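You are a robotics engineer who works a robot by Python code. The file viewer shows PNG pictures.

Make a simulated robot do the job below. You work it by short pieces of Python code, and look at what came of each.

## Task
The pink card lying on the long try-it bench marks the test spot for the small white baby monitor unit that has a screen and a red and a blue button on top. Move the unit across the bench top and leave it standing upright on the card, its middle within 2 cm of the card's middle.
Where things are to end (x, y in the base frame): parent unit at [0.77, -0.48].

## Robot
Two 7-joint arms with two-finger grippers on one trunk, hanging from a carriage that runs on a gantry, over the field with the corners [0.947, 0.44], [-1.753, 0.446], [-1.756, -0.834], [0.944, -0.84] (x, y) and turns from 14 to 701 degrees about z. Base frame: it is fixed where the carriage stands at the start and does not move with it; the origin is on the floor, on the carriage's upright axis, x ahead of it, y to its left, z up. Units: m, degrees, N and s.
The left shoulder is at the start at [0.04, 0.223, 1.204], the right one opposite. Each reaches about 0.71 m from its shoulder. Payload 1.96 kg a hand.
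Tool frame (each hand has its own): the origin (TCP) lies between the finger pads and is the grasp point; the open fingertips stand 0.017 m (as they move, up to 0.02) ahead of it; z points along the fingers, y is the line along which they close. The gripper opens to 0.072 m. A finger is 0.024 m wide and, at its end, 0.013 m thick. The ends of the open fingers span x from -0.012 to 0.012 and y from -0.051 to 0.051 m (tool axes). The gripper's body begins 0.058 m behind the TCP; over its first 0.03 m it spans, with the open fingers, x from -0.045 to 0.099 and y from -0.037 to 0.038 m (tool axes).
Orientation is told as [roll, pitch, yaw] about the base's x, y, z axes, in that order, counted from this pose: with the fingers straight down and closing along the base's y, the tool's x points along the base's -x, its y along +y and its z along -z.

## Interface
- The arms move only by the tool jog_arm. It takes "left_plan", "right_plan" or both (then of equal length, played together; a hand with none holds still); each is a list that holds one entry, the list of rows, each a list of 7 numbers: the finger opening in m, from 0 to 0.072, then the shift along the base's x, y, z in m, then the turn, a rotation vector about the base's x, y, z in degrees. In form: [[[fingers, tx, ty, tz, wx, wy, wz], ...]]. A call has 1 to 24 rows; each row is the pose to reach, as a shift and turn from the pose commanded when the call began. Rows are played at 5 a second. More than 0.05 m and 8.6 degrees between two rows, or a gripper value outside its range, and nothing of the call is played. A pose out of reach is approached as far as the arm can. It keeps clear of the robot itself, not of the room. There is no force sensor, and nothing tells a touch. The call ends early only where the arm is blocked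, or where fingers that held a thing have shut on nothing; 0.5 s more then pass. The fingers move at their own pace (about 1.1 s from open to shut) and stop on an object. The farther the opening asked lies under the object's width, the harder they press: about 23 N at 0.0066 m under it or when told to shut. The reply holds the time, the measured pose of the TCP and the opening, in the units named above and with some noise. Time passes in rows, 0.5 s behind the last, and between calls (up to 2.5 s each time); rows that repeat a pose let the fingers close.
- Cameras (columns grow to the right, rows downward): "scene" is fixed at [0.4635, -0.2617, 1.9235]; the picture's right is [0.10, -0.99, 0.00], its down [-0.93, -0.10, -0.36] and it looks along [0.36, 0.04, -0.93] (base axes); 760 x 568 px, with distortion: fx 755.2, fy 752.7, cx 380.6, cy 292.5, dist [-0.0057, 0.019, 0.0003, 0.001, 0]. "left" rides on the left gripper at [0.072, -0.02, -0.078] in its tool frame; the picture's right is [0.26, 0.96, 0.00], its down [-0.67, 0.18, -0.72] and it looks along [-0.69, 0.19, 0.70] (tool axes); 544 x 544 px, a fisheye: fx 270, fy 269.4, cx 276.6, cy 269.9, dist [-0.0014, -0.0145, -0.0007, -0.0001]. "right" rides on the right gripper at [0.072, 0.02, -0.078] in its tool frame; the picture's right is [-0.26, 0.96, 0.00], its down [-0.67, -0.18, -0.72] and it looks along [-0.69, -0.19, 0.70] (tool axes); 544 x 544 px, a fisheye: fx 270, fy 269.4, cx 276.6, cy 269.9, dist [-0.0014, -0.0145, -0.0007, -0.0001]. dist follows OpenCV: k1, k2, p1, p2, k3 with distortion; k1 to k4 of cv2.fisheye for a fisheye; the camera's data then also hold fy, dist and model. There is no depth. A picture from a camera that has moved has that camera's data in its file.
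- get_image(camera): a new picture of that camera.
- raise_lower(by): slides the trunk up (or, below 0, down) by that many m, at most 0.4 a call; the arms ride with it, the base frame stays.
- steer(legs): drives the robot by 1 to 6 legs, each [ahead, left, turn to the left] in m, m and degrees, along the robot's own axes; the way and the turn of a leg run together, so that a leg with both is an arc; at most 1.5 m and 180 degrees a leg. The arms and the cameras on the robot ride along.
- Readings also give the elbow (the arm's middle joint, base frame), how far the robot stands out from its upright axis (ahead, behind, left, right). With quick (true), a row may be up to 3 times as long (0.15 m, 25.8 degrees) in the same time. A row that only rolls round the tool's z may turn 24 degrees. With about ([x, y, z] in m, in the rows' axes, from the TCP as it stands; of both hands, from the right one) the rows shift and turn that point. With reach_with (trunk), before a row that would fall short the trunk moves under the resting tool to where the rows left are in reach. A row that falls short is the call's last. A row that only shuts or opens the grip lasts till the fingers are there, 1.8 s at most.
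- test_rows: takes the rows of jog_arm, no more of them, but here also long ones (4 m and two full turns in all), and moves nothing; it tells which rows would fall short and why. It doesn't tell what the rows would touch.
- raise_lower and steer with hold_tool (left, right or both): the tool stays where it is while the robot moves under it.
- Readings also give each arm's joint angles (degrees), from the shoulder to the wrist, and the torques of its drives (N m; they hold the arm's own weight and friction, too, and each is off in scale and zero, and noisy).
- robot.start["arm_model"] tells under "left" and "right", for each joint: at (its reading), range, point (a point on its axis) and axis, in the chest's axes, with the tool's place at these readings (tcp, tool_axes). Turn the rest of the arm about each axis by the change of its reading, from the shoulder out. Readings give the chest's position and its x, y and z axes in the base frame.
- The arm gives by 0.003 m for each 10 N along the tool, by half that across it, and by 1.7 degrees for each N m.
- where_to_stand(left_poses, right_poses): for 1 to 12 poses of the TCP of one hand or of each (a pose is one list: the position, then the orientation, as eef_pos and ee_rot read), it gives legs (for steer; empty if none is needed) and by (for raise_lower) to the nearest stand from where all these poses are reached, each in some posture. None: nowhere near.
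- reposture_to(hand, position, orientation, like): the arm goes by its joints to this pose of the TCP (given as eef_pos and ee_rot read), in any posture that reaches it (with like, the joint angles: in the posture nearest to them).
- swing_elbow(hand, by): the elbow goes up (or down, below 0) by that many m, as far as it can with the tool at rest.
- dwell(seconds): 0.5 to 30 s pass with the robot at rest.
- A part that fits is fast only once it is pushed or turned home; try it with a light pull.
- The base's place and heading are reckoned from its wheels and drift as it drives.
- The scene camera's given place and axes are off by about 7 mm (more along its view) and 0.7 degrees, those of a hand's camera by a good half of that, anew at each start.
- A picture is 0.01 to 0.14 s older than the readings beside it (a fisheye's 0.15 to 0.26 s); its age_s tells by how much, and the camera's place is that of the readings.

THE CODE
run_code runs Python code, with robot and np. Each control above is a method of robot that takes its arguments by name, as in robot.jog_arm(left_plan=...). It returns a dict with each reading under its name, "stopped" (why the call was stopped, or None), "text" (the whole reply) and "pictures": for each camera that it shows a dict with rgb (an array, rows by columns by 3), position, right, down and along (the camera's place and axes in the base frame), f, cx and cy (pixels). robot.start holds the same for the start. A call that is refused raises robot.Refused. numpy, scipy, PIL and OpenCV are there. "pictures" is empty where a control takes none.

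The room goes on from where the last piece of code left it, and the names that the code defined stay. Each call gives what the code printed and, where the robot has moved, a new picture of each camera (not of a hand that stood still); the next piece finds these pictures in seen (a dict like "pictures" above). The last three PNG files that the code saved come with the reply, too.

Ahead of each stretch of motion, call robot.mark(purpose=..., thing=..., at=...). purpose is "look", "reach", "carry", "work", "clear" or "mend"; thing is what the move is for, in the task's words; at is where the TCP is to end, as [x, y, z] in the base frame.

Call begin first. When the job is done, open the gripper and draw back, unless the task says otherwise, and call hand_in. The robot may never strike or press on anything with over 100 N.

Request:
begin()

```text
The code runs in /workdir/runs/start0.
time: 0.0
left_eef_pos: [0.3066, -0.0577, 1.1082]
left_ee_rot: [-0.1, 0.0, 0.1]
left_finger_gap: 0.0718
left_joint angles: [135.8, -10.0, 72.7, 90.6, 62.1, -44.7, 14.9]
left_joint torques: [8.56, 7.71, 3.39, -4.55, 0.16, -0.06, -0.03]
left_elbow: [0.2229, 0.1508, 1.3792]
right_eef_pos: [0.2758, -0.3227, 1.1543]
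right_ee_rot: [0.0, 0.0, -0.1]
right_finger_gap: 0.0719
right_joint angles: [169.6, -17.9, -43.3, 127.3, -34.2, -52.3, -14.2]
right_joint torques: [6.07, -1.25, -2.33, -4.75, 0.0, -0.06, 0.02]
right_elbow: [0.1079, -0.1599, 1.452]
trunk travel left (down, up): [-0.527, 0.313]
robot x, y, heading: [-0.001, 0.0032, -0.1]
stands out: [0.351, 0.094, 0.282, 0.374]
chest position: [0.0006, 0.0008, 1.2053]
chest axes: [[1.0, 0.0, 0.0], [0.0, 1.0, 0.0], [0.0, 0.0, 1.0]]
at 0 s; pictures: scene, right, left
```

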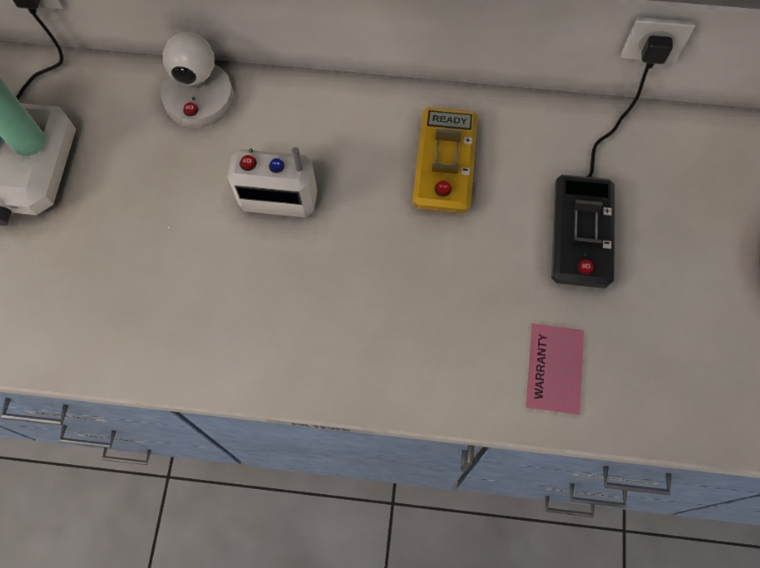

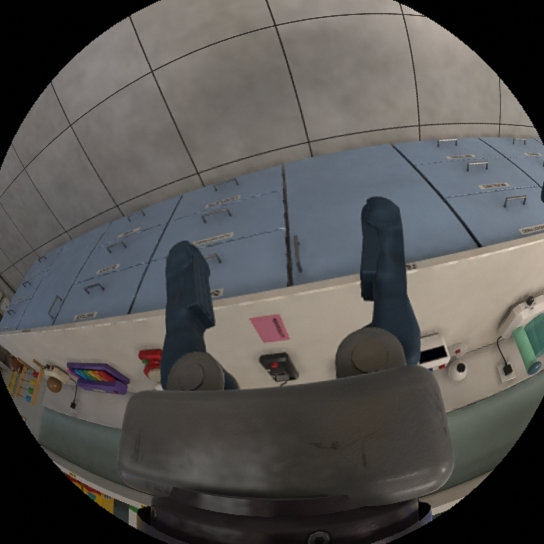

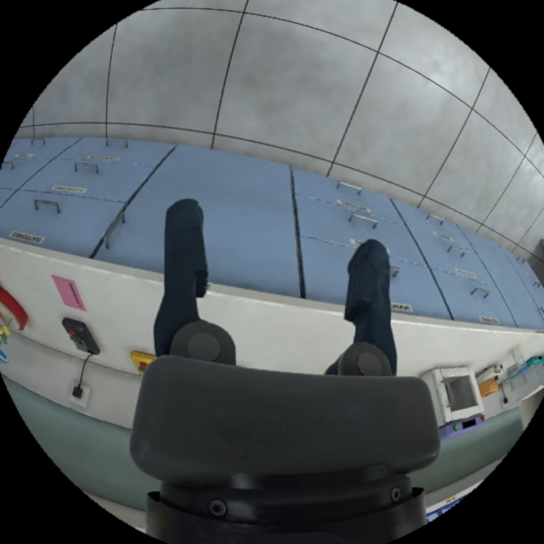

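```python
import cv2, json
from PIL import Image
S=robot.start
for k,v in S.items():
    if k not in('pictures',): print(k, v)
for c,p in S['pictures'].items():
    print(c,{k:(v if k!='rgb' else v.shape) for k,v in p.items()})
im=Image.fromarray(S['pictures']['scene']['rgb'])
im.crop((200,120,350,240)).resize((1200,960),Image.BICUBIC).save('a.png')
im=Image.fromarray(S['pictures']['right']['rgb'])
im.crop((230,290,500,410)).resize((1350,600),Image.BICUBIC).save('b.png')
```

```text
stopped None
text time: 0.0
left_eef_pos: [0.3066, -0.0577, 1.1082]
left_ee_rot: [-0.1, 0.0, 0.1]
left_finger_gap: 0.0718
left_joint angles: [135.8, -10.0, 72.7, 90.6, 62.1, -44.7, 14.9]
left_joint torques: [8.56, 7.71, 3.39, -4.55, 0.16, -0.06, -0.03]
left_elbow: [0.2229, 0.1508, 1.3792]
right_eef_pos: [0.2758, -0.3227, 1.1543]
right_ee_rot: [0.0, 0.0, -0.1]
right_finger_gap: 0.0719
right_joint angles: [169.6, -17.9, -43.3, 127.3, -34.2, -52.3, -14.2]
right_joint torques: [6.07, -1.25, -2.33, -4.75, 0.0, -0.06, 0.02]
right_elbow: [0.1079, -0.1599, 1.452]
trunk travel left (down, up): [-0.527, 0.313]
robot x, y, heading: [-0.001, 0.0032, -0.1]
stands out: [0.351, 0.094, 0.282, 0.374]
chest position: [0.0006, 0.0008, 1.2053]
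chest axes: [[1.0, 0.0, 0.0], [0.0, 1.0, 0.0], [0.0, 0.0, 1.0]]
time 0.0
left_eef_pos [0.3066, -0.0577, 1.1082]
left_ee_rot [-0.1, 0.0, 0.1]
left_finger_gap 0.0718
left_joint angles [135.8, -10.0, 72.7, 90.6, 62.1, -44.7, 14.9]
left_joint torques [8.56, 7.71, 3.39, -4.55, 0.16, -0.06, -0.03]
left_elbow [0.2229, 0.1508, 1.3792]
right_eef_pos [0.2758, -0.3227, 1.1543]
right_ee_rot [0.0, 0.0, -0.1]
right_finger_gap 0.0719
right_joint angles [169.6, -17.9, -43.3, 127.3, -34.2, -52.3, -14.2]
right_joint torques [6.07, -1.25, -2.33, -4.75, 0.0, -0.06, 0.02]
right_elbow [0.1079, -0.1599, 1.452]
trunk travel left (down, up) [-0.527, 0.313]
robot x, y, heading [-0.001, 0.0032, -0.1]
stands out [0.351, 0.094, 0.282, 0.374]
chest position [0.0006, 0.0008, 1.2053]
chest axes [[1.0, 0.0, 0.0], [0.0, 1.0, 0.0], [0.0, 0.0, 1.0]]
arm_model {'left': {'at': [135.84, -10.02, 72.74, 90.56, 62.11, -44.69, 14.92], 'range': [[-66.0, 170.0], [-23.0, 147.0], [-147.0, 147.0], [2.0, 144.0], [-84.0, 84.0], [-115.0, 115.0], [-172.0, 172.0]], 'point': [[0.04, 0.1579, 0.0], [0.04, 0.2227, 0.0], [0.0936, 0.2091, 0.0552], [0.2215, 0.1512, 0.1751], [0.259, -0.0453, 0.1267], [0.3061, -0.0579, 0.0773], [0.3061, -0.0579, 0.0223]], 'axis': [[0.0, -1.0, 0.0], [-0.7174, 0.0, 0.6967], [-0.6861, 0.174, -0.7064], [0.721, 0.2922, -0.6283], [0.687, -0.1832, 0.7032], [-0.2574, -0.9663, -0.0003], [0.0001, -0.0003, 1.0]], 'slides': [False, False, False, False, False, False, False], 'tcp': [0.3061, -0.0578, -0.0957], 'tool_axes': [[-1.0, -0.0001, 0.0001], [-0.0001, 1.0, 0.0003], [-0.0001, 0.0003, -1.0]]}, 'right': {'at': [169.6, -17.95, -43.34, 127.31, -34.25, -52.26, -14.21], 'range': [[-66.0, 170.0], [-23.0, 147.0], [-147.0, 147.0], [2.0, 144.0], [-84.0, 84.0], [-115.0, 115.0], [-172.0, 172.0]], 'point': [[0.04, -0.1579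, 0.0], [0.04, -0.2227, 0.0], [0.0534, -0.1986, 0.0732], [0.1057, -0.1605, 0.246], [0.2232, -0.3087, 0.1647], [0.2764, -0.3222, 0.1222], [0.2764, -0.3222, 0.0672]], 'axis': [[0.0, -1.0, 0.0], [0.9836, 0.0, -0.1806], [0.1718, 0.3081, 0.9357], [0.6346, 0.6919, -0.3444], [-0.5933, 0.1507, -0.7907], [-0.2459, -0.9693, -0.0002], [0.0, 0.0002, -1.0]], 'slides': [False, False, False, False, False, False, False], 'tcp': [0.2764, -0.3222, -0.0508], 'tool_axes': [[-1.0, 0.0004, 0.0], [0.0004, 1.0, 0.0002], [0.0, 0.0002, -1.0]]}}
scene {'position': array([ 0.4635, -0.2617,  1.9235]), 'right': array([ 0.1022, -0.9948,  0.    ]), 'down': array([-0.929 , -0.0955, -0.3576]), 'along': array([ 0.3558,  0.0366, -0.9339]), 'f': 755.2, 'cx': 380.6, 'cy': 292.5, 'fy': 752.7, 'dist': array([-0.0057,  0.019 ,  0.0003,  0.001 ,  0.    ]), 'model': 'radial', 'age_s': 0.052, 'rgb': (568, 760, 3)}
right {'position': array([ 0.2049, -0.302 ,  1.2324]), 'right': array([2.611e-01, 9.653e-01, 3.000e-04]), 'down': array([ 0.6743, -0.1826,  0.7155]), 'along': array([ 0.6908, -0.1867, -0.6986]), 'f': 270.0, 'cx': 276.6, 'cy': 269.9, 'fy': 269.4, 'dist': array([-0.0014, -0.0145, -0.0007, -0.0001]), 'model': 'fisheye', 'age_s': 0.232, 'rgb': (544, 544, 3)}
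left {'position': array([ 0.2344, -0.0778,  1.1874]), 'right': array([-2.621e-01,  9.650e-01,  8.000e-04]), 'down': array([0.6746, 0.1826, 0.7153]), 'along': array([ 0.6901,  0.188 , -0.6988]), 'f': 270.0, 'cx': 276.6, 'cy': 269.9, 'fy': 269.4, 'dist': array([-0.0014, -0.0145, -0.0007, -0.0001]), 'model': 'fisheye', 'age_s': 0.193, 'rgb': (544, 544, 3)}
at 0 s; pictures: a.png, b.png
```

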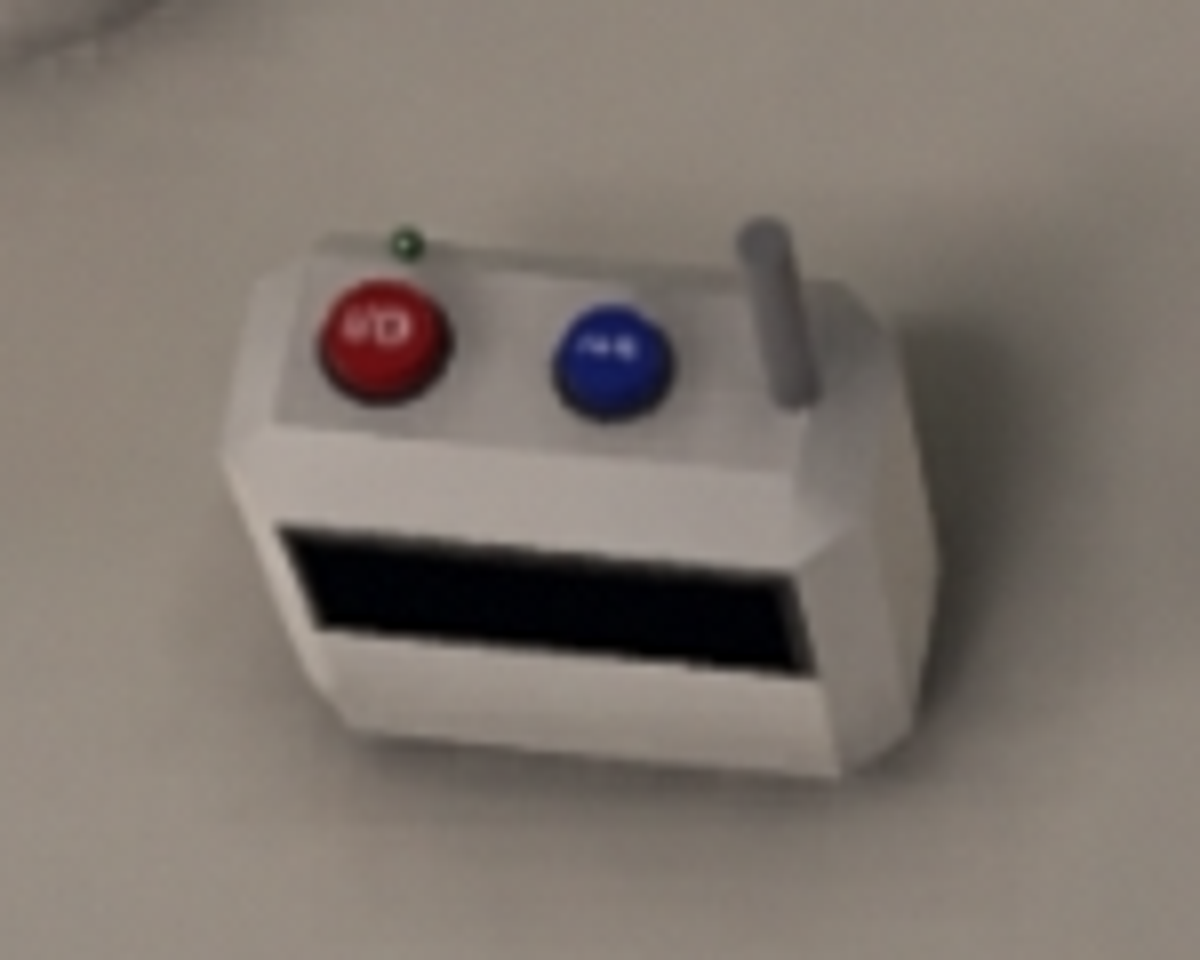

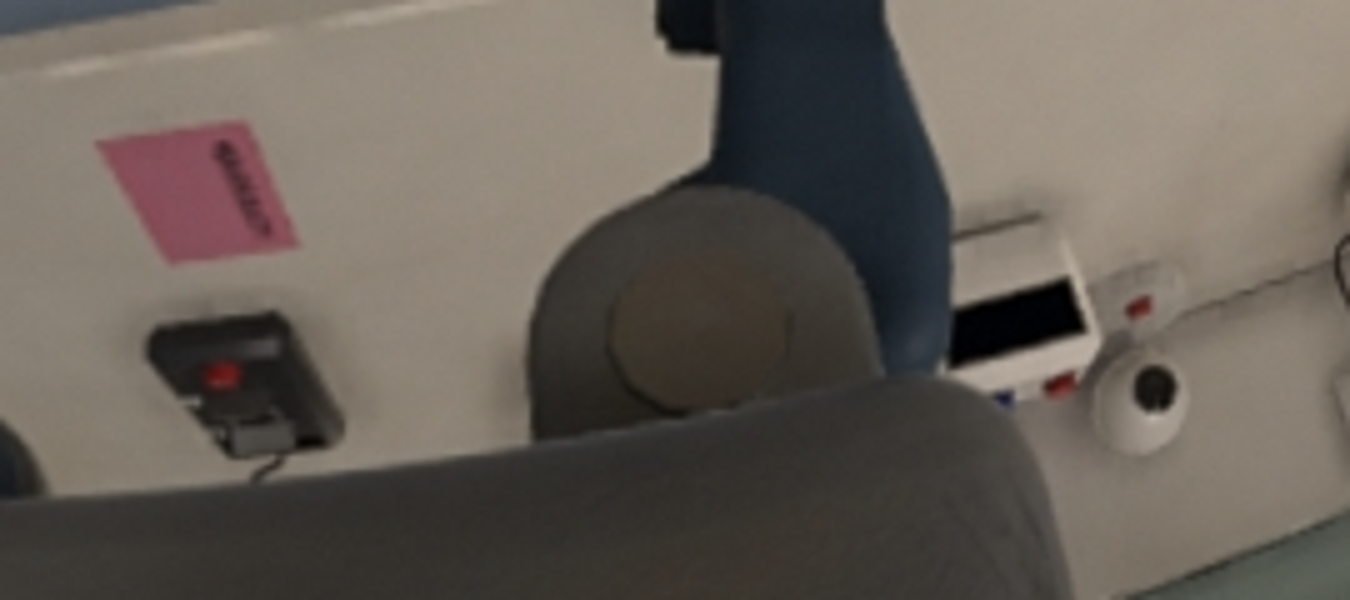

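```python
def Kof(p): return np.array([[p['f'],0,p['cx']],[0,p['fy'],p['cy']],[0,0,1.]])
def Rof(p): return np.array([p['right'],p['down'],p['along']]).T
def ray(p,uv):
    a=np.array(uv,float).reshape(1,1,2)
    if p['model']=='fisheye': n=cv2.fisheye.undistortPoints(a,Kof(p),np.array(p['dist'],float)).ravel()
    else: n=cv2.undistortPoints(a,Kof(p),np.array(p['dist'],float)).ravel()
    d=Rof(p)@np.array([n[0],n[1],1]); return np.array(p['position']),d/np.linalg.norm(d)
def proj(p,X):
    X=np.array(X,float).reshape(-1,3); c=(X-p['position'])@Rof(p)
    if p['model']=='fisheye':
        r=np.hypot(c[:,0],c[:,1]); th=np.arctan2(r,c[:,2]); k=p['dist']
        td=th*(1+k[0]*th**2+k[1]*th**4+k[2]*th**6+k[3]*th**8)
        return np.c_[p['cx']+p['f']*td*c[:,0]/r,p['cy']+p['fy']*td*c[:,1]/r]
    return cv2.projectPoints(c,np.zeros(3),np.zeros(3),Kof(p),np.array(p['dist'],float))[0].reshape(-1,2)
def onz(p,uv,z):
    o,d=ray(p,uv); return o+d*(z-o[2])/d[2]
def tri(obs):
    A=np.zeros((3,3));b=np.zeros(3);rs=[ray(p,uv) for p,uv in obs]
    for o,d in rs:
        M=np.eye(3)-np.outer(d,d);A+=M;b+=M@o
    X=np.linalg.solve(A,b)
    return X,[np.linalg.norm(np.cross(X-o,d)) for o,d in rs]
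np.set_printoptions(precision=4,suppress=True)
P0=S['pictures']; sc=P0['scene']; rc=P0['right']; lc=P0['left']
def crop(p,box,s,name):
    im=Image.fromarray(p['rgb'] if isinstance(p,dict) else p).crop(box); im.resize((im.width*s,im.height*s),Image.BICUBIC).save(name)
def pinkc(p,box):
    a=p['rgb'].astype(float); x0,y0,x1,y1=box
    m=((a[...,0]-a[...,1])>35)&((a[...,2]-a[...,1])>5)
    mm=np.zeros_like(m); mm[y0:y1,x0:x1]=m[y0:y1,x0:x1]
    cs,_=cv2.findContours(mm.astype(np.uint8),cv2.RETR_EXTERNAL,cv2.CHAIN_APPROX_NONE)
    c=cv2.convexHull(max(cs,key=cv2.contourArea)); M=cv2.moments(c)
    return (M['m10']/M['m00'],M['m01']/M['m00']),cv2.approxPolyDP(c,3,True).reshape(-1,2)
a=pinkc(sc,(500,300,620,440));b=pinkc(rc,(240,305,300,348));c=pinkc(lc,(40,265,95,315))
print(a,b,c)
print(tri([(sc,a[0]),(rc,b[0]),(lc,c[0])]),tri([(sc,a[0]),(rc,b[0])]),tri([(sc,a[0]),(lc,c[0])]),tri([(lc,c[0]),(rc,b[0])]))
# red button on unit
print('red',tri([(sc,(200+383/8-.5,120+335/8-.5)),(rc,(230+1060/5-.5,290+387/5-.5))]))
print('scr TL',tri([(sc,(200+278/8-.5,120+525/8-.5)),(rc,(230+1087/5-.5,290+331/5-.5))]))
print('scr BL',tri([(sc,(200+320/8-.5,120+628/8-.5)),(rc,(230+1068/5-.5,290+278/5-.5))]))
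print('blackred',tri([(sc,(586,266)),(rc,(230+223/5-.5,290+376/5-.5))]))
for z in (.84,.86,.88,.9,.92): print(z,onz(sc,a[0],z))
```

```text
((554.9770631627478, 368.6316274781005), array([[533, 324],
       [582, 331],
       [578, 413],
       [527, 405]], dtype=int32)) ((269.9800838574423, 328.0062893081761), array([[277, 315],
       [287, 338],
       [264, 341],
       [252, 319]], dtype=int32)) ((68.44175897952331, 292.2792883517959), array([[ 53, 276],
       [ 74, 284],
       [ 83, 309],
       [ 65, 303]], dtype=int32))
(array([ 0.7807, -0.4791,  0.8547]), [np.float64(0.006446054546643075), np.float64(0.0038707191021518806), np.float64(0.003544049393855501)]) (array([ 0.7772, -0.4793,  0.8598]), [np.float64(0.0046386426257753475), np.float64(0.004638642625775403)]) (array([ 0.7818, -0.4821,  0.8509]), [np.float64(0.004549052267358503), np.float64(0.0045490522673583885)]) (array([ 0.7834, -0.4768,  0.8536]), [np.float64(0.001753567642168241), np.float64(0.0017535676421682016)])
red (array([ 1.0068, -0.0041,  0.9716]), [np.float64(0.007967522631816763), np.float64(0.007967522631816744)])
scr TL (array([0.9774, 0.0136, 0.9505]), [np.float64(0.007605973772083079), np.float64(0.007605973772083097)])
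scr BL (array([0.9766, 0.0123, 0.9126]), [np.float64(0.007579460017454517), np.float64(0.00757946001745444)])
blackred (array([ 0.9288, -0.5122,  0.8958]), [np.float64(0.006559515105157915), np.float64(0.006559515105157976)])
0.84 [ 0.7823 -0.488   0.84  ]
0.86 [ 0.7765 -0.4839  0.86  ]
0.88 [ 0.7706 -0.4797  0.88  ]
0.9 [ 0.7647 -0.4755  0.9   ]
0.92 [ 0.7588 -0.4713  0.92  ]
at 0 s; pictures: none, as the robot has not moved
```

```python
from scipy.optimize import least_squares
from scipy.spatial.transform import Rotation as Rot
def model(q,zb=0.855):
    x,y,yaw,W,D,H,c,cb=q
    L={'tbl':(D/2-c,W/2-c,H),'tfl':(-D/2+c,W/2-c,H),'tfr':(-D/2+c,-W/2+c,H),'tbr':(D/2-c,-W/2+c,H),
    'ftr':(-D/2,-W/2+c,H-c),'ftl':(-D/2,W/2-c,H-c),'fbr':(-D/2,-W/2+c,cb),'fbl':(-D/2,W/2-c,cb),
    'rtf':(-D/2+c,-W/2,H-c),'rtb':(D/2-c,-W/2,H-c),'rbb':(D/2-c,-W/2,cb),'rbf':(-D/2+c,-W/2,cb),
    'ltf':(-D/2+c,W/2,H-c),'ltb':(D/2-c,W/2,H-c),'lbf':(-D/2+c,W/2,cb),'lbb':(D/2-c,W/2,cb),'btl':(D/2,W/2-c,H-c),'btr':(D/2,-W/2+c,H-c),'bbl':(D/2,W/2-c,cb),'bbr':(D/2,-W/2+c,cb)}
    R=Rot.from_euler('z',yaw,degrees=True).as_matrix()
    return {k:R@np.array(v)+[x,y,zb] for k,v in L.items()}
ob={'tbl':(310,255),'tfl':(272,422),'tfr':(793,472),'ftr':(795,568),'fbr':(838,778),'fbl':(350,730),'rtf':(858,520),'rtb':(893,335),'rbb':(940,560),'rbf':(915,725),'ltf':(220,455),'ltb':(258,280),'btl':(325,236),'btr':(838,285)}
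ob={k:(200+u/8-.5,120+v/8-.5) for k,(u,v) in ob.items()}
for mode in (0,1):
    def f(q):
        m=model(list(q)+[q[6]*mode]); return np.concatenate([proj(sc,m[k])[0]-ob[k] for k in ob])
    r=least_squares(f,[1,-.04,0,.11,.05,.11,.01]); print(r.x,np.abs(r.fun).max())
q0=list(r.x)+[r.x[6]]
for n,uv in dict(red=(383,345),blue=(612,365),antb=(797,395),led=(405,243)).items():
    print(n,onz(sc,(200+uv[0]/8-.5,120+uv[1]/8-.5),0.855+r.x[5]))
for z in (.99,1.0,1.01,1.02): print(onz(sc,(200+765/8-.5,120+238/8-.5),z))
for uv in [(0,387),(380,431),(760,476),(230,62),(700,107),(555,286),(612,290),(415,210),(470,213),(197,110)]: print(uv,onz(sc,uv,.855))
print('cam ball',tri([(sc,(188,58)),(rc,(230+1140/5-.5,290+402/5-.5))]))
```

```text
[ 1.0171 -0.0384 -0.2237  0.1212  0.0612  0.0978  0.012 ] 1.1667479345868514
[ 1.0109 -0.0409 -0.2237  0.1198  0.0605  0.1086  0.0119] 1.1667479149243718
red [ 1.0118 -0.0099  0.9636]
blue [ 1.0119 -0.0521  0.9636]
antb [ 1.0091 -0.0865  0.9636]
led [ 1.0335 -0.0104  0.9636]
[ 1.0254 -0.0811  0.99  ]
[ 1.0194 -0.083   1.    ]
[ 1.0134 -0.085   1.01  ]
[ 1.0073 -0.0869  1.02  ]
(0, 387) [0.6682 0.3133 0.855 ]
(380, 431) [ 0.661  -0.2405  0.855 ]
(760, 476) [ 0.6529 -0.7698  0.855 ]
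(230, 62) [1.2675 0.0813 0.855 ]
(700, 107) [ 1.2567 -0.7167  0.855 ]
(555, 286) [ 0.9082 -0.4823  0.855 ]
(612, 290) [ 0.9105 -0.5684  0.855 ]
(415, 210) [ 1.0156 -0.2596  0.855 ]
(470, 213) [ 1.0192 -0.3464  0.855 ]
(197, 110) [1.1654 0.1192 0.855 ]
cam ball (array([1.2012, 0.1308, 0.9399]), [np.float64(0.009626419557811199), np.float64(0.009626419557811352)])
at 0 s; pictures: none, as the robot has not moved
```

```python
poses=[[1.011,-0.03,1.06,0,0,-90],[1.011,-0.03,0.935,0,0,-90],[0.775,-0.47,0.935,0,0,-90],[0.775,-0.47,1.07,0,0,-90]]
print(robot.where_to_stand(left_poses=poses))
print(robot.where_to_stand(right_poses=poses))
crop(rc,(0,300,272,544),4,'a.png'); crop(lc,(0,250,200,500),4,'b.png'); crop(lc,(130,170,450,400),4,'c.png')
```

```text
{'stopped': None, 'text': 'legs: [[0.525, -0.375, 0.0], [0.0, 0.0, -15.0]]\nby: 0.0', 'legs': [[0.525, -0.375, 0.0], [0.0, 0.0, -15.0]], 'by': 0.0, 'pictures': {}}
{'stopped': None, 'text': 'legs: [[0.6, 0.15, 0.0]]\nby: 0.0', 'legs': [[0.6, 0.15, 0.0]], 'by': 0.0, 'pictures': {}}
at 0 s; pictures: scene, a.png, b.png, c.png
```

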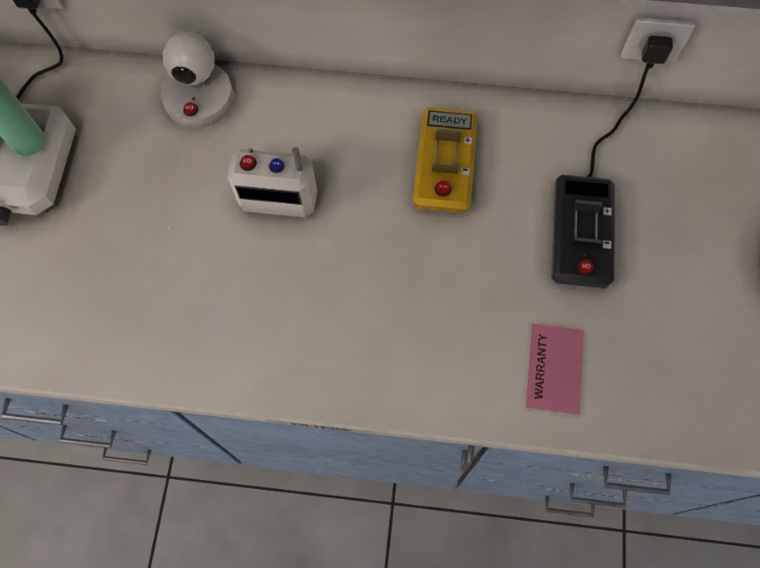

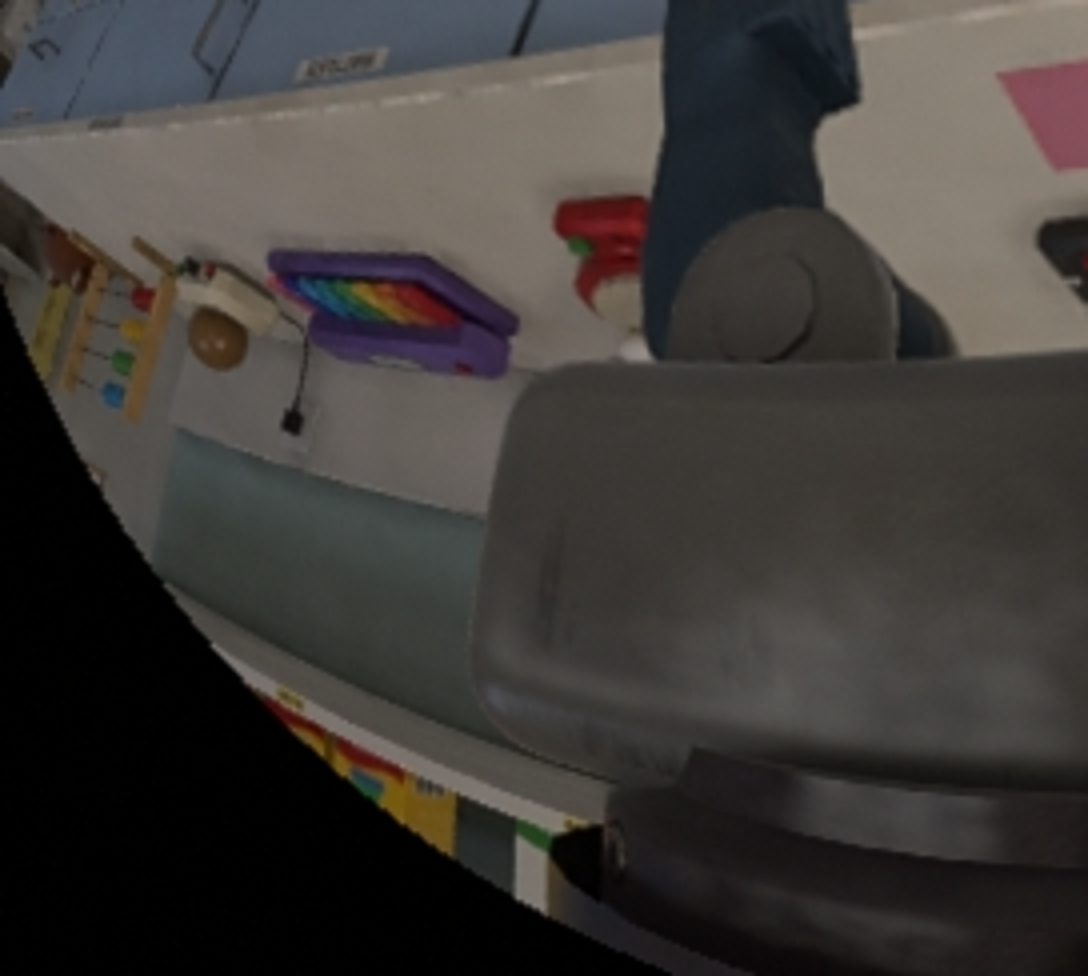

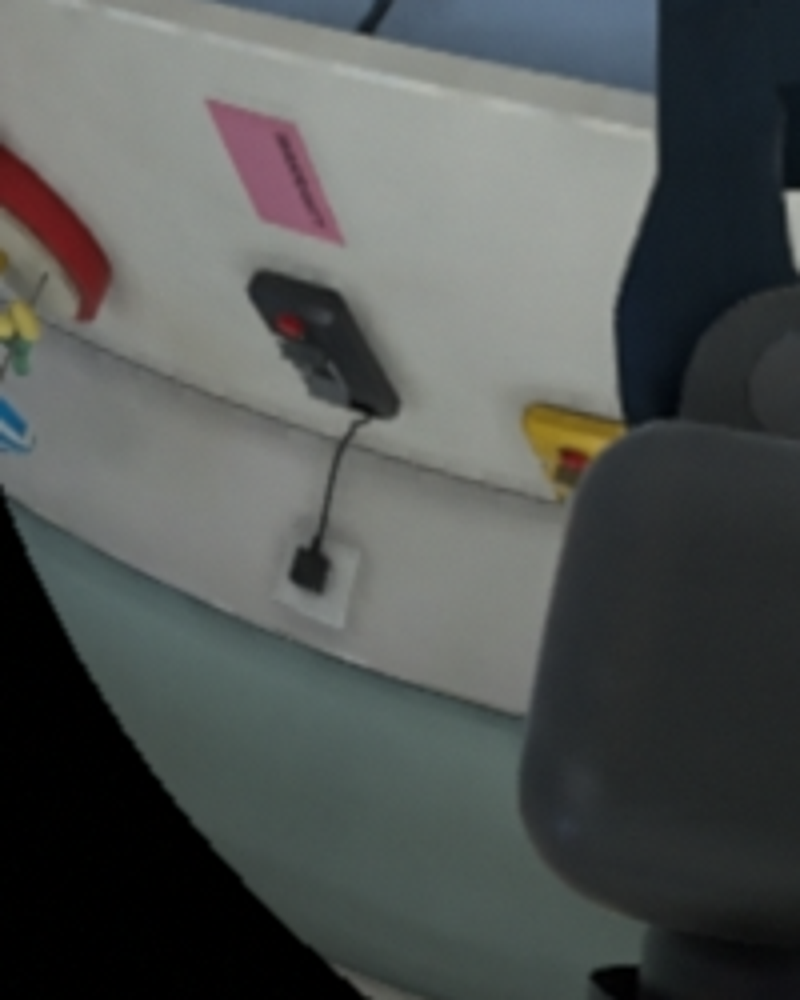

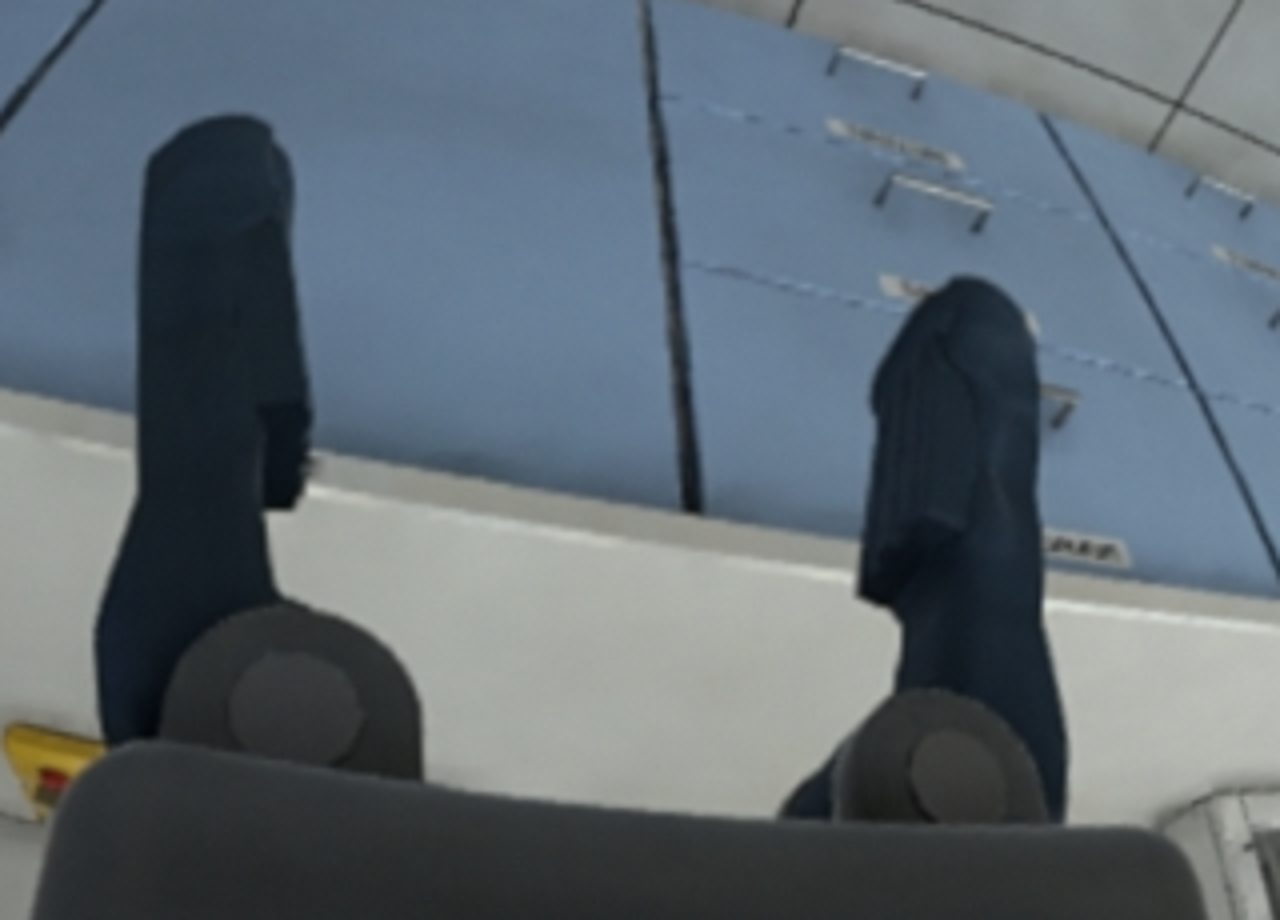

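```python
def onx(p,uv,x):
    o,d=ray(p,uv); return o+d*(x-o[0])/d[0]
c4=lambda u,v:(u/4-.5,300+v/4-.5)
for uv in [(160,565),(350,690),(600,780)]: print('junction',onx(rc,c4(*uv),1.27))
zs=onx(rc,c4(600,780),1.27)[2]
for uv in [(220,650),(400,745),(600,825)]: print('edge',onz(rc,c4(*uv),zs))
for uv in [(180,428),(480,515)]: print('splash top',onx(rc,c4(*uv),1.26))
for uv in [(560,205),(640,198)]: print('red base',onz(rc,c4(*uv),.855))
for x in (.9,1.0,1.1): print(onx(rc,c4(630,350),x),onx(lc,(4,360),x))
print('green',tri([(sc,(30,143)),(rc,(518,330))]))
for x in (1.05,1.1,1.15): print(onx(rc,(535,370),x))
crop(rc,(400,270,544,420),7,'a.png')
```

```text
junction [ 1.27   -2.2946  1.3808]
junction [ 1.27   -1.6503  1.4124]
junction [ 1.27   -1.1734  1.3997]
edge [ 0.9623 -1.5279  1.3997]
edge [ 0.9864 -1.2011  1.3997]
edge [ 0.9876 -0.9393  1.3997]
splash top [ 1.26   -2.3126  1.0979]
splash top [ 1.26   -1.4211  1.0887]
red base [ 0.8446 -0.9722  0.855 ]
red base [ 0.8393 -0.8749  0.855 ]
[ 0.9    -0.9015  0.9692] [ 0.9    -0.6937  1.0731]
[ 1.     -0.9878  0.9313] [ 1.     -0.7862  1.0559]
[ 1.1    -1.074   0.8935] [ 1.1    -0.8788  1.0387]
green (array([1.0245, 0.3469, 0.9299]), [np.float64(0.013366031335191056), np.float64(0.013366031335191047)])
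[1.05   0.3907 1.0953]
[1.1    0.4317 1.0872]
[1.15   0.4727 1.0791]
at 0 s; pictures: a.png
```

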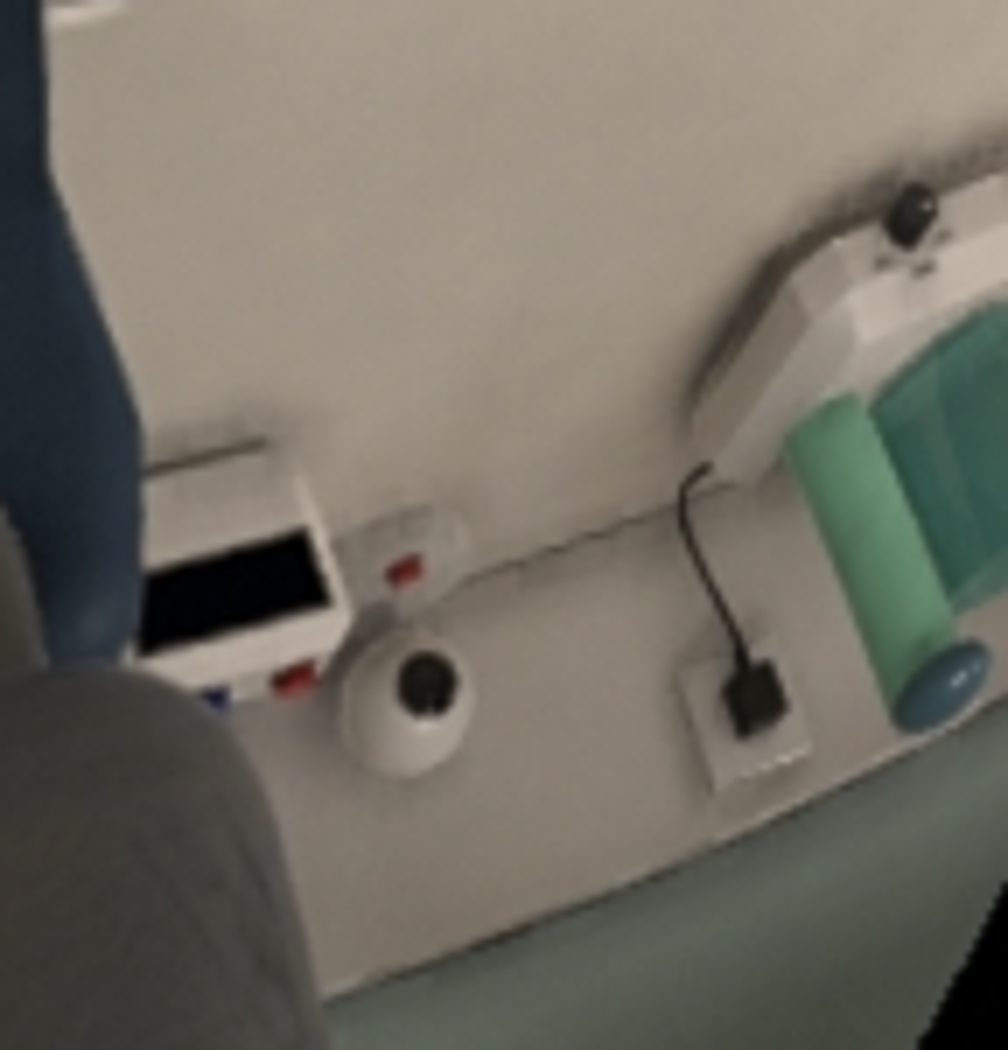

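```python
def Rz(a): return Rot.from_euler('z',a,degrees=True).as_matrix()
way=[[1.011,-0.025,1.03],[1.011,-0.025,0.935],[1.011,-0.025,1.02],[0.89,-0.25,1.02],[0.775,-0.465,1.0],[0.775,-0.465,0.935],[0.775,-0.465,1.07]]
for st in [(0.53,0.12,20),(0.55,0.12,15),(0.52,0.08,25),(0.6,0.2,0),(0.5,0.05,30)]:
    rows=[]
    for w in way:
        c=Rz(-st[2])@(np.array(w)-[st[0],st[1],0])
        rows.append([0.072]+list(c-np.array(S['right_eef_pos']))+[0,0,-90-st[2]])
    try: print(st,robot.test_rows(right_plan=[rows])['text'])
    except robot.Refused as e: print(e)
    print('  L',Rz(st[2])@np.array(S['left_eef_pos'])+[st[0],st[1],0],'R',Rz(st[2])@np.array(S['right_eef_pos'])+[st[0],st[1],0])
```

```text
(0.53, 0.12, 20) every row is in reach
  L [0.8378 0.1706 1.1082] R [ 0.8995 -0.0889  1.1543]
(0.55, 0.12, 15) every row is in reach
  L [0.8611 0.1436 1.1082] R [ 0.8999 -0.1203  1.1543]
(0.52, 0.08, 25) every row is in reach
  L [0.8223 0.1573 1.1082] R [ 0.9063 -0.0959  1.1543]
(0.6, 0.2, 0) every row is in reach
  L [0.9066 0.1423 1.1082] R [ 0.8758 -0.1227  1.1543]
(0.5, 0.05, 30) every row is in reach
  L [0.7944 0.1533 1.1082] R [ 0.9002 -0.0916  1.1543]
at 0 s; pictures: scene
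```

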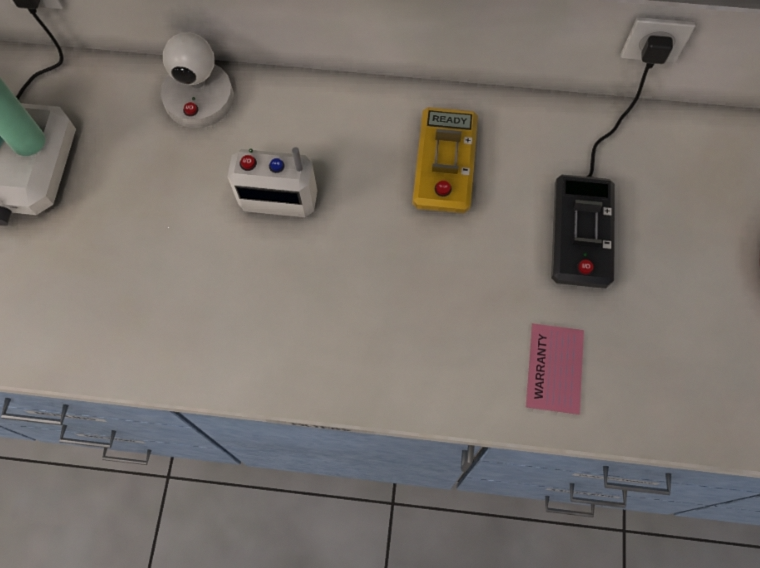

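```python
robot.mark(purpose="reach",thing="baby monitor parent unit",at=[0.89,-0.089,1.154])
r=robot.steer(legs=[[0.536,0.028,20]]); print(r['text'])
```

```text
time: 3.3
left_eef_pos: [0.8321, 0.172, 1.1086]
left_ee_rot: [0.0, -0.1, 20.2]
left_finger_gap: 0.0718
left_joint angles: [135.8, -10.0, 72.7, 90.6, 62.1, -44.7, 14.9]
left_joint torques: [8.88, 7.63, 3.39, -4.6, 0.13, -0.11, -0.05]
left_elbow: [0.6805, 0.3382, 1.3796]
right_eef_pos: [0.895, -0.0862, 1.1535]
right_ee_rot: [0.0, 0.0, 20.2]
right_finger_gap: 0.0719
right_joint angles: [169.6, -17.9, -43.3, 127.3, -34.2, -52.3, -14.2]
right_joint torques: [6.23, -0.85, -2.28, -4.78, -0.01, -0.1, 0.02]
right_elbow: [0.6822, 0.0072, 1.4505]
trunk travel left (down, up): [-0.527, 0.313]
robot x, y, heading: [0.5269, 0.1205, 20.1]
stands out: [0.351, 0.094, 0.282, 0.374]
chest position: [0.5246, 0.1204, 1.2042]
chest axes: [[0.9384, 0.3456, 0.0002], [-0.3456, 0.9384, 0.0], [-0.0002, 0.0, 1.0]]
at 3 s; pictures: scene, right, left
```

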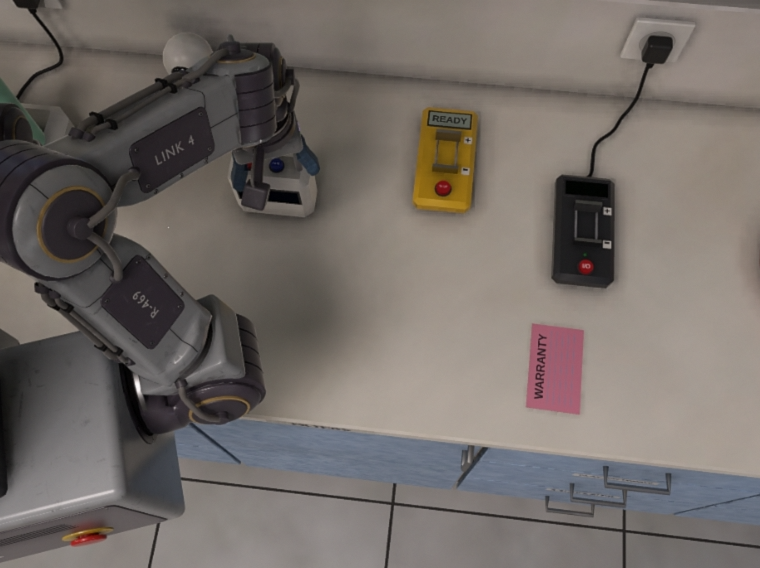

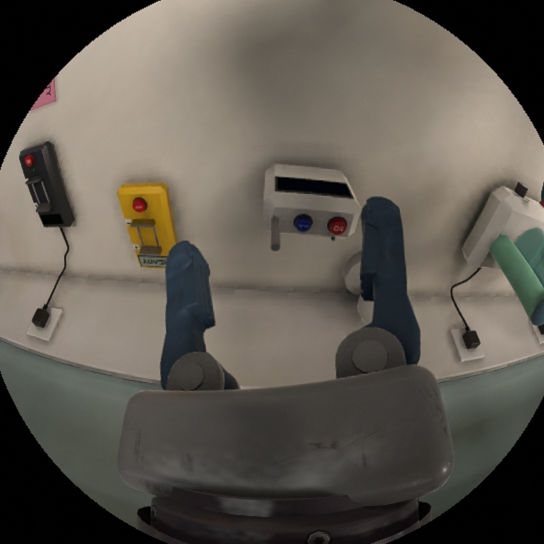

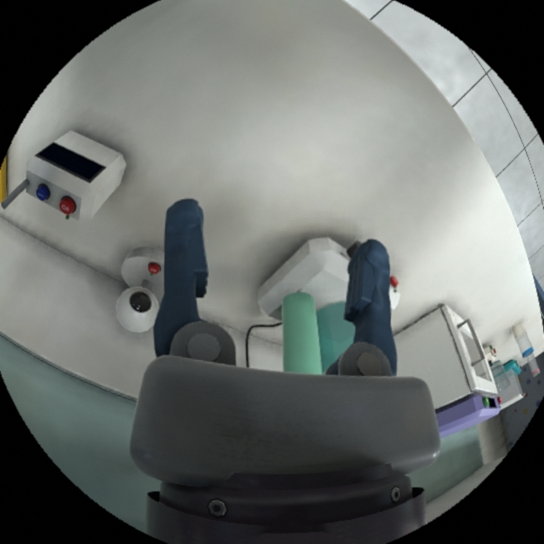

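```python
P1=dict(seen); r1=r
crop(P1['right'],(250,150,370,260),9,'a.png'); crop(P1['left'],(0,120,140,230),9,'b.png'); crop(P1['scene'],(200,30,340,230),5,'c.png')
```

```text
at 3 s; pictures: a.png, b.png, c.png
```

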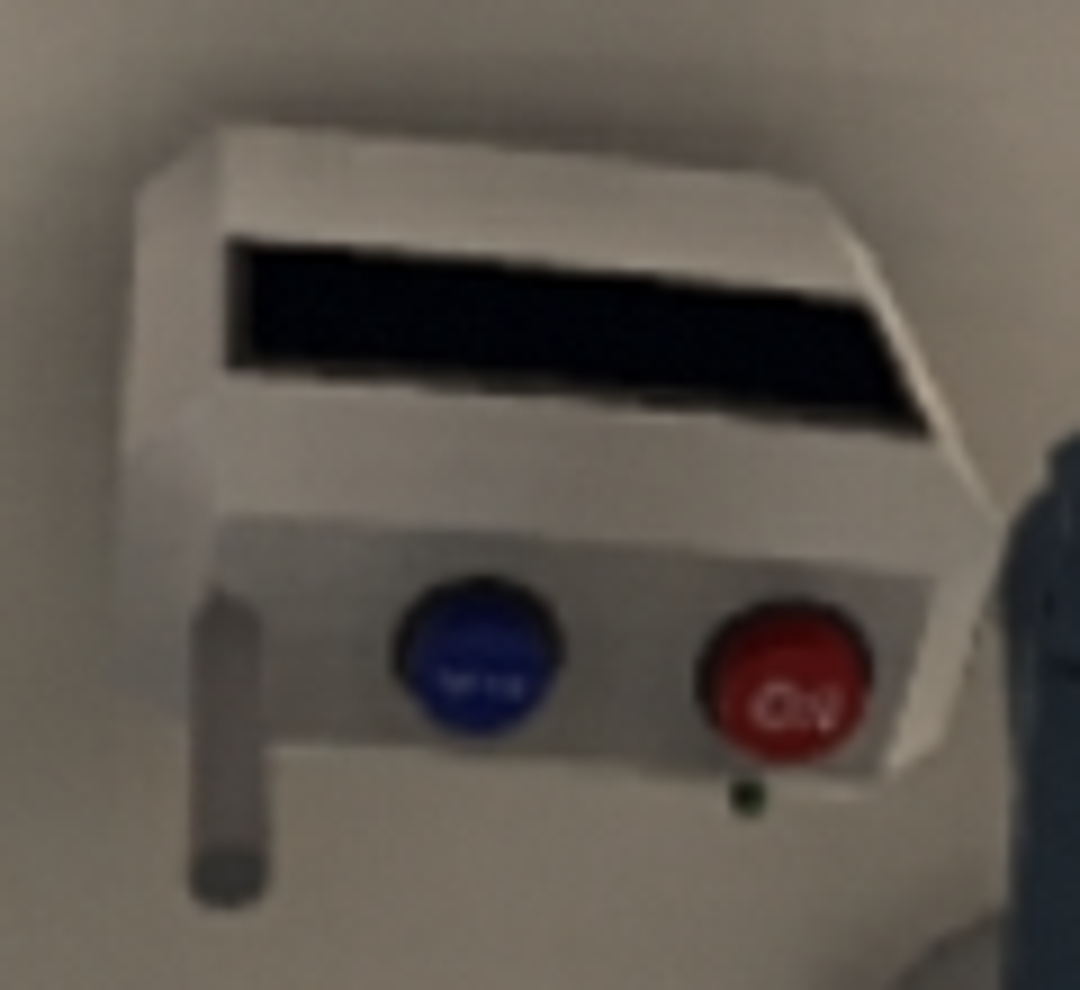

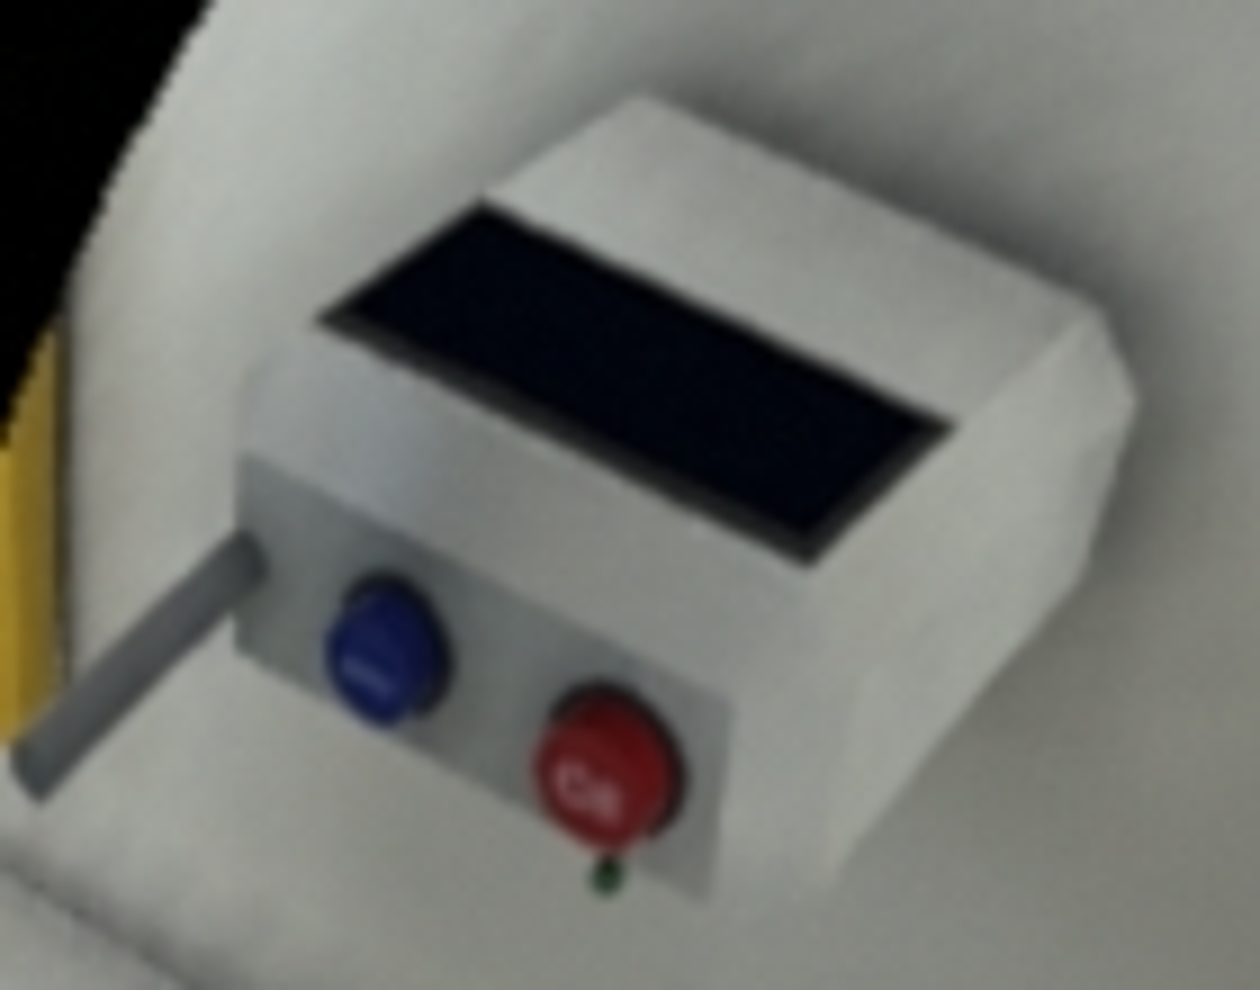

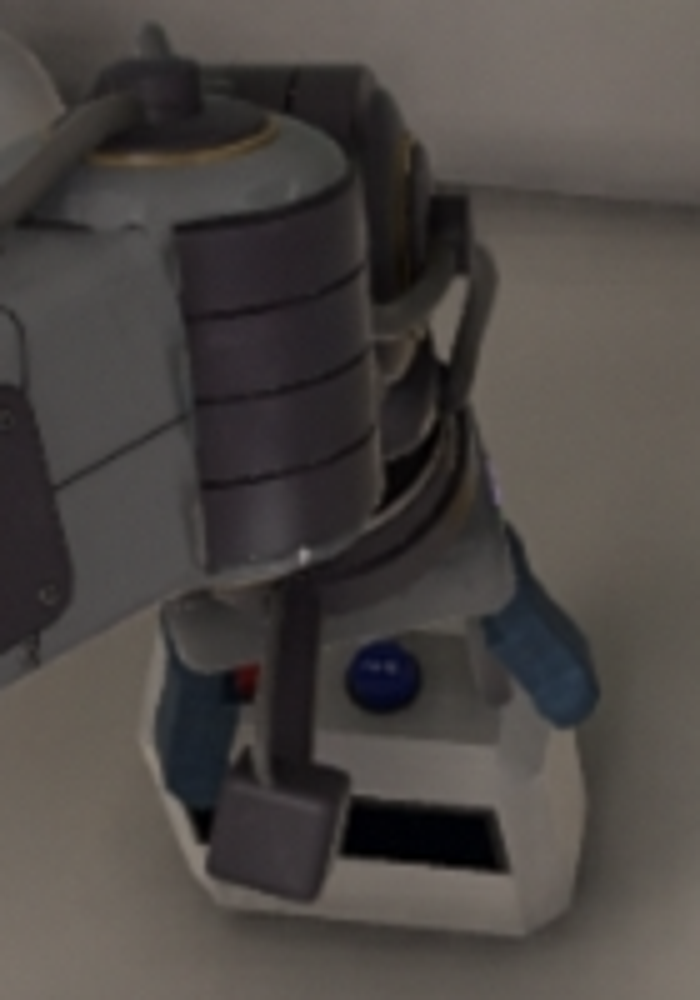

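```python
cr=lambda u,v:(250+u/9-.5,150+v/9-.5); cl=lambda u,v:(u/9-.5,120+v/9-.5); cs=lambda u,v:(200+u/8-.5,120+v/8-.5)
R1,L1=P1['right'],P1['left']
pts=dict(led=((747,797),(606,875),(405,243)),ant=((228,878),(25,780),(763,238)),antb=((226,612),(250,555),(797,392)),
 sBR=((226,236),(483,195),(817,678)),sTR=((226,370),(316,320),(797,574)),sTL=((938,440),(810,570),(276,522)),sBL=((868,302),(960,426),(316,628)),
 tfr=((218,512),(243,450),(793,472)),tfl=((938,578),(735,703),(272,422)),tbl=((884,780),(710,905),(310,255)),fbr=((220,127),(645,92),(838,778)))
for k,(a,b,c) in pts.items():
    X,e=tri([(R1,cr(*a)),(L1,cl(*b))]); X3,e3=tri([(R1,cr(*a)),(L1,cl(*b)),(sc,cs(*c))])
    print(k,X,np.array(e),X3,np.array(e3),'scene@z',onz(sc,cs(*c),X[2])-X)
oR={'tfr':(218,512),'tfl':(938,578),'tbl':(884,780),'fbr':(220,127),'rbf':(138,190),'ltf':(1003,530),'ltb':(940,745)}
oL={'tfr':(243,450),'tfl':(735,703),'tbl':(710,905),'tbr':(235,650),'fbr':(645,92),'fbl':(1095,305),'lbf':(1137,400),'lbb':(1082,578)}
oR={k:cr(*v) for k,v in oR.items()}; oL={k:cl(*v) for k,v in oL.items()}
def f(q):
    m=model(list(q[:7])+[q[6]],q[7])
    return np.concatenate([proj(R1,m[k])[0]-oR[k] for k in oR]+[proj(L1,m[k]+q[8:11])[0]-oL[k] for k in oL]+[proj(sc,m[k]+q[11:14])[0]-ob[k] for k in ob]+[q[8:11]/.008,q[11:14]/.03])
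rr=least_squares(f,[1.01,-.04,0,.12,.06,.11,.012,.855,0,0,0,0,0,0]); print(rr.x,np.abs(rr.fun).max())
```

```text
led [1.0294 0.0001 0.9662] [0.0002 0.0002] [ 1.0349 -0.0035  0.9606] [0.0056 0.0007 0.006 ] scene@z [ 0.0026 -0.0112  0.    ]
ant [ 1.0085 -0.0756  1.0168] [0. 0.] [ 1.0132 -0.0801  1.0118] [0.0048 0.0013 0.0048] scene@z [ 0.0007 -0.0104  0.    ]
antb [ 1.0078 -0.076   0.964 ] [0.0008 0.0008] [ 1.0132 -0.0807  0.9574] [0.005  0.0017 0.0046] scene@z [ 0.0018 -0.0105 -0.    ]
sBR [ 0.9779 -0.079   0.9083] [0.0002 0.0002] [ 0.9829 -0.0835  0.9009] [0.0049 0.0009 0.0042] scene@z [ 0.0024 -0.0098  0.    ]
sTR [ 0.9785 -0.0787  0.9487] [0.0003 0.0003] [ 0.9835 -0.0834  0.9419] [0.0051 0.0011 0.0045] scene@z [ 0.002  -0.0104  0.    ]
sTL [0.9764 0.0183 0.9515] [0.0003 0.0003] [0.9813 0.0147 0.9458] [0.006  0.0011 0.0067] scene@z [ 0.0036 -0.0118  0.    ]
sBL [0.9773 0.0176 0.9092] [0.0005 0.0005] [0.9821 0.0144 0.9028] [0.0056 0.0009 0.0062] scene@z [ 0.0035 -0.0109  0.    ]
tfr [ 0.9912 -0.0786  0.9642] [0.0002 0.0002] [ 0.996  -0.0829  0.9582] [0.0047 0.0011 0.0041] scene@z [ 0.0017 -0.0096  0.    ]
tfl [0.9889 0.018  0.9665] [0.0001 0.0001] [0.9938 0.0145 0.9612] [0.0058 0.0008 0.0064] scene@z [ 0.0034 -0.0113  0.    ]
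tbl [1.0234 0.0191 0.9674] [0. 0.] [1.0298 0.015  0.961 ] [0.0068 0.0012 0.0076] scene@z [ 0.0036 -0.0136  0.    ]
fbr [ 0.9795 -0.0802  0.8629] [0.0001 0.0001] [ 0.9839 -0.0839  0.8561] [0.0041 0.0006 0.0036] scene@z [ 0.0025 -0.008   0.    ]
[ 1.0043 -0.0313  0.2404  0.1204  0.0606  0.1098  0.0123  0.861   0.0024
  0.002  -0.0044  0.0073 -0.0092 -0.0083] 1.4408735170563887
at 3 s; pictures: none, as the robot has not moved
```

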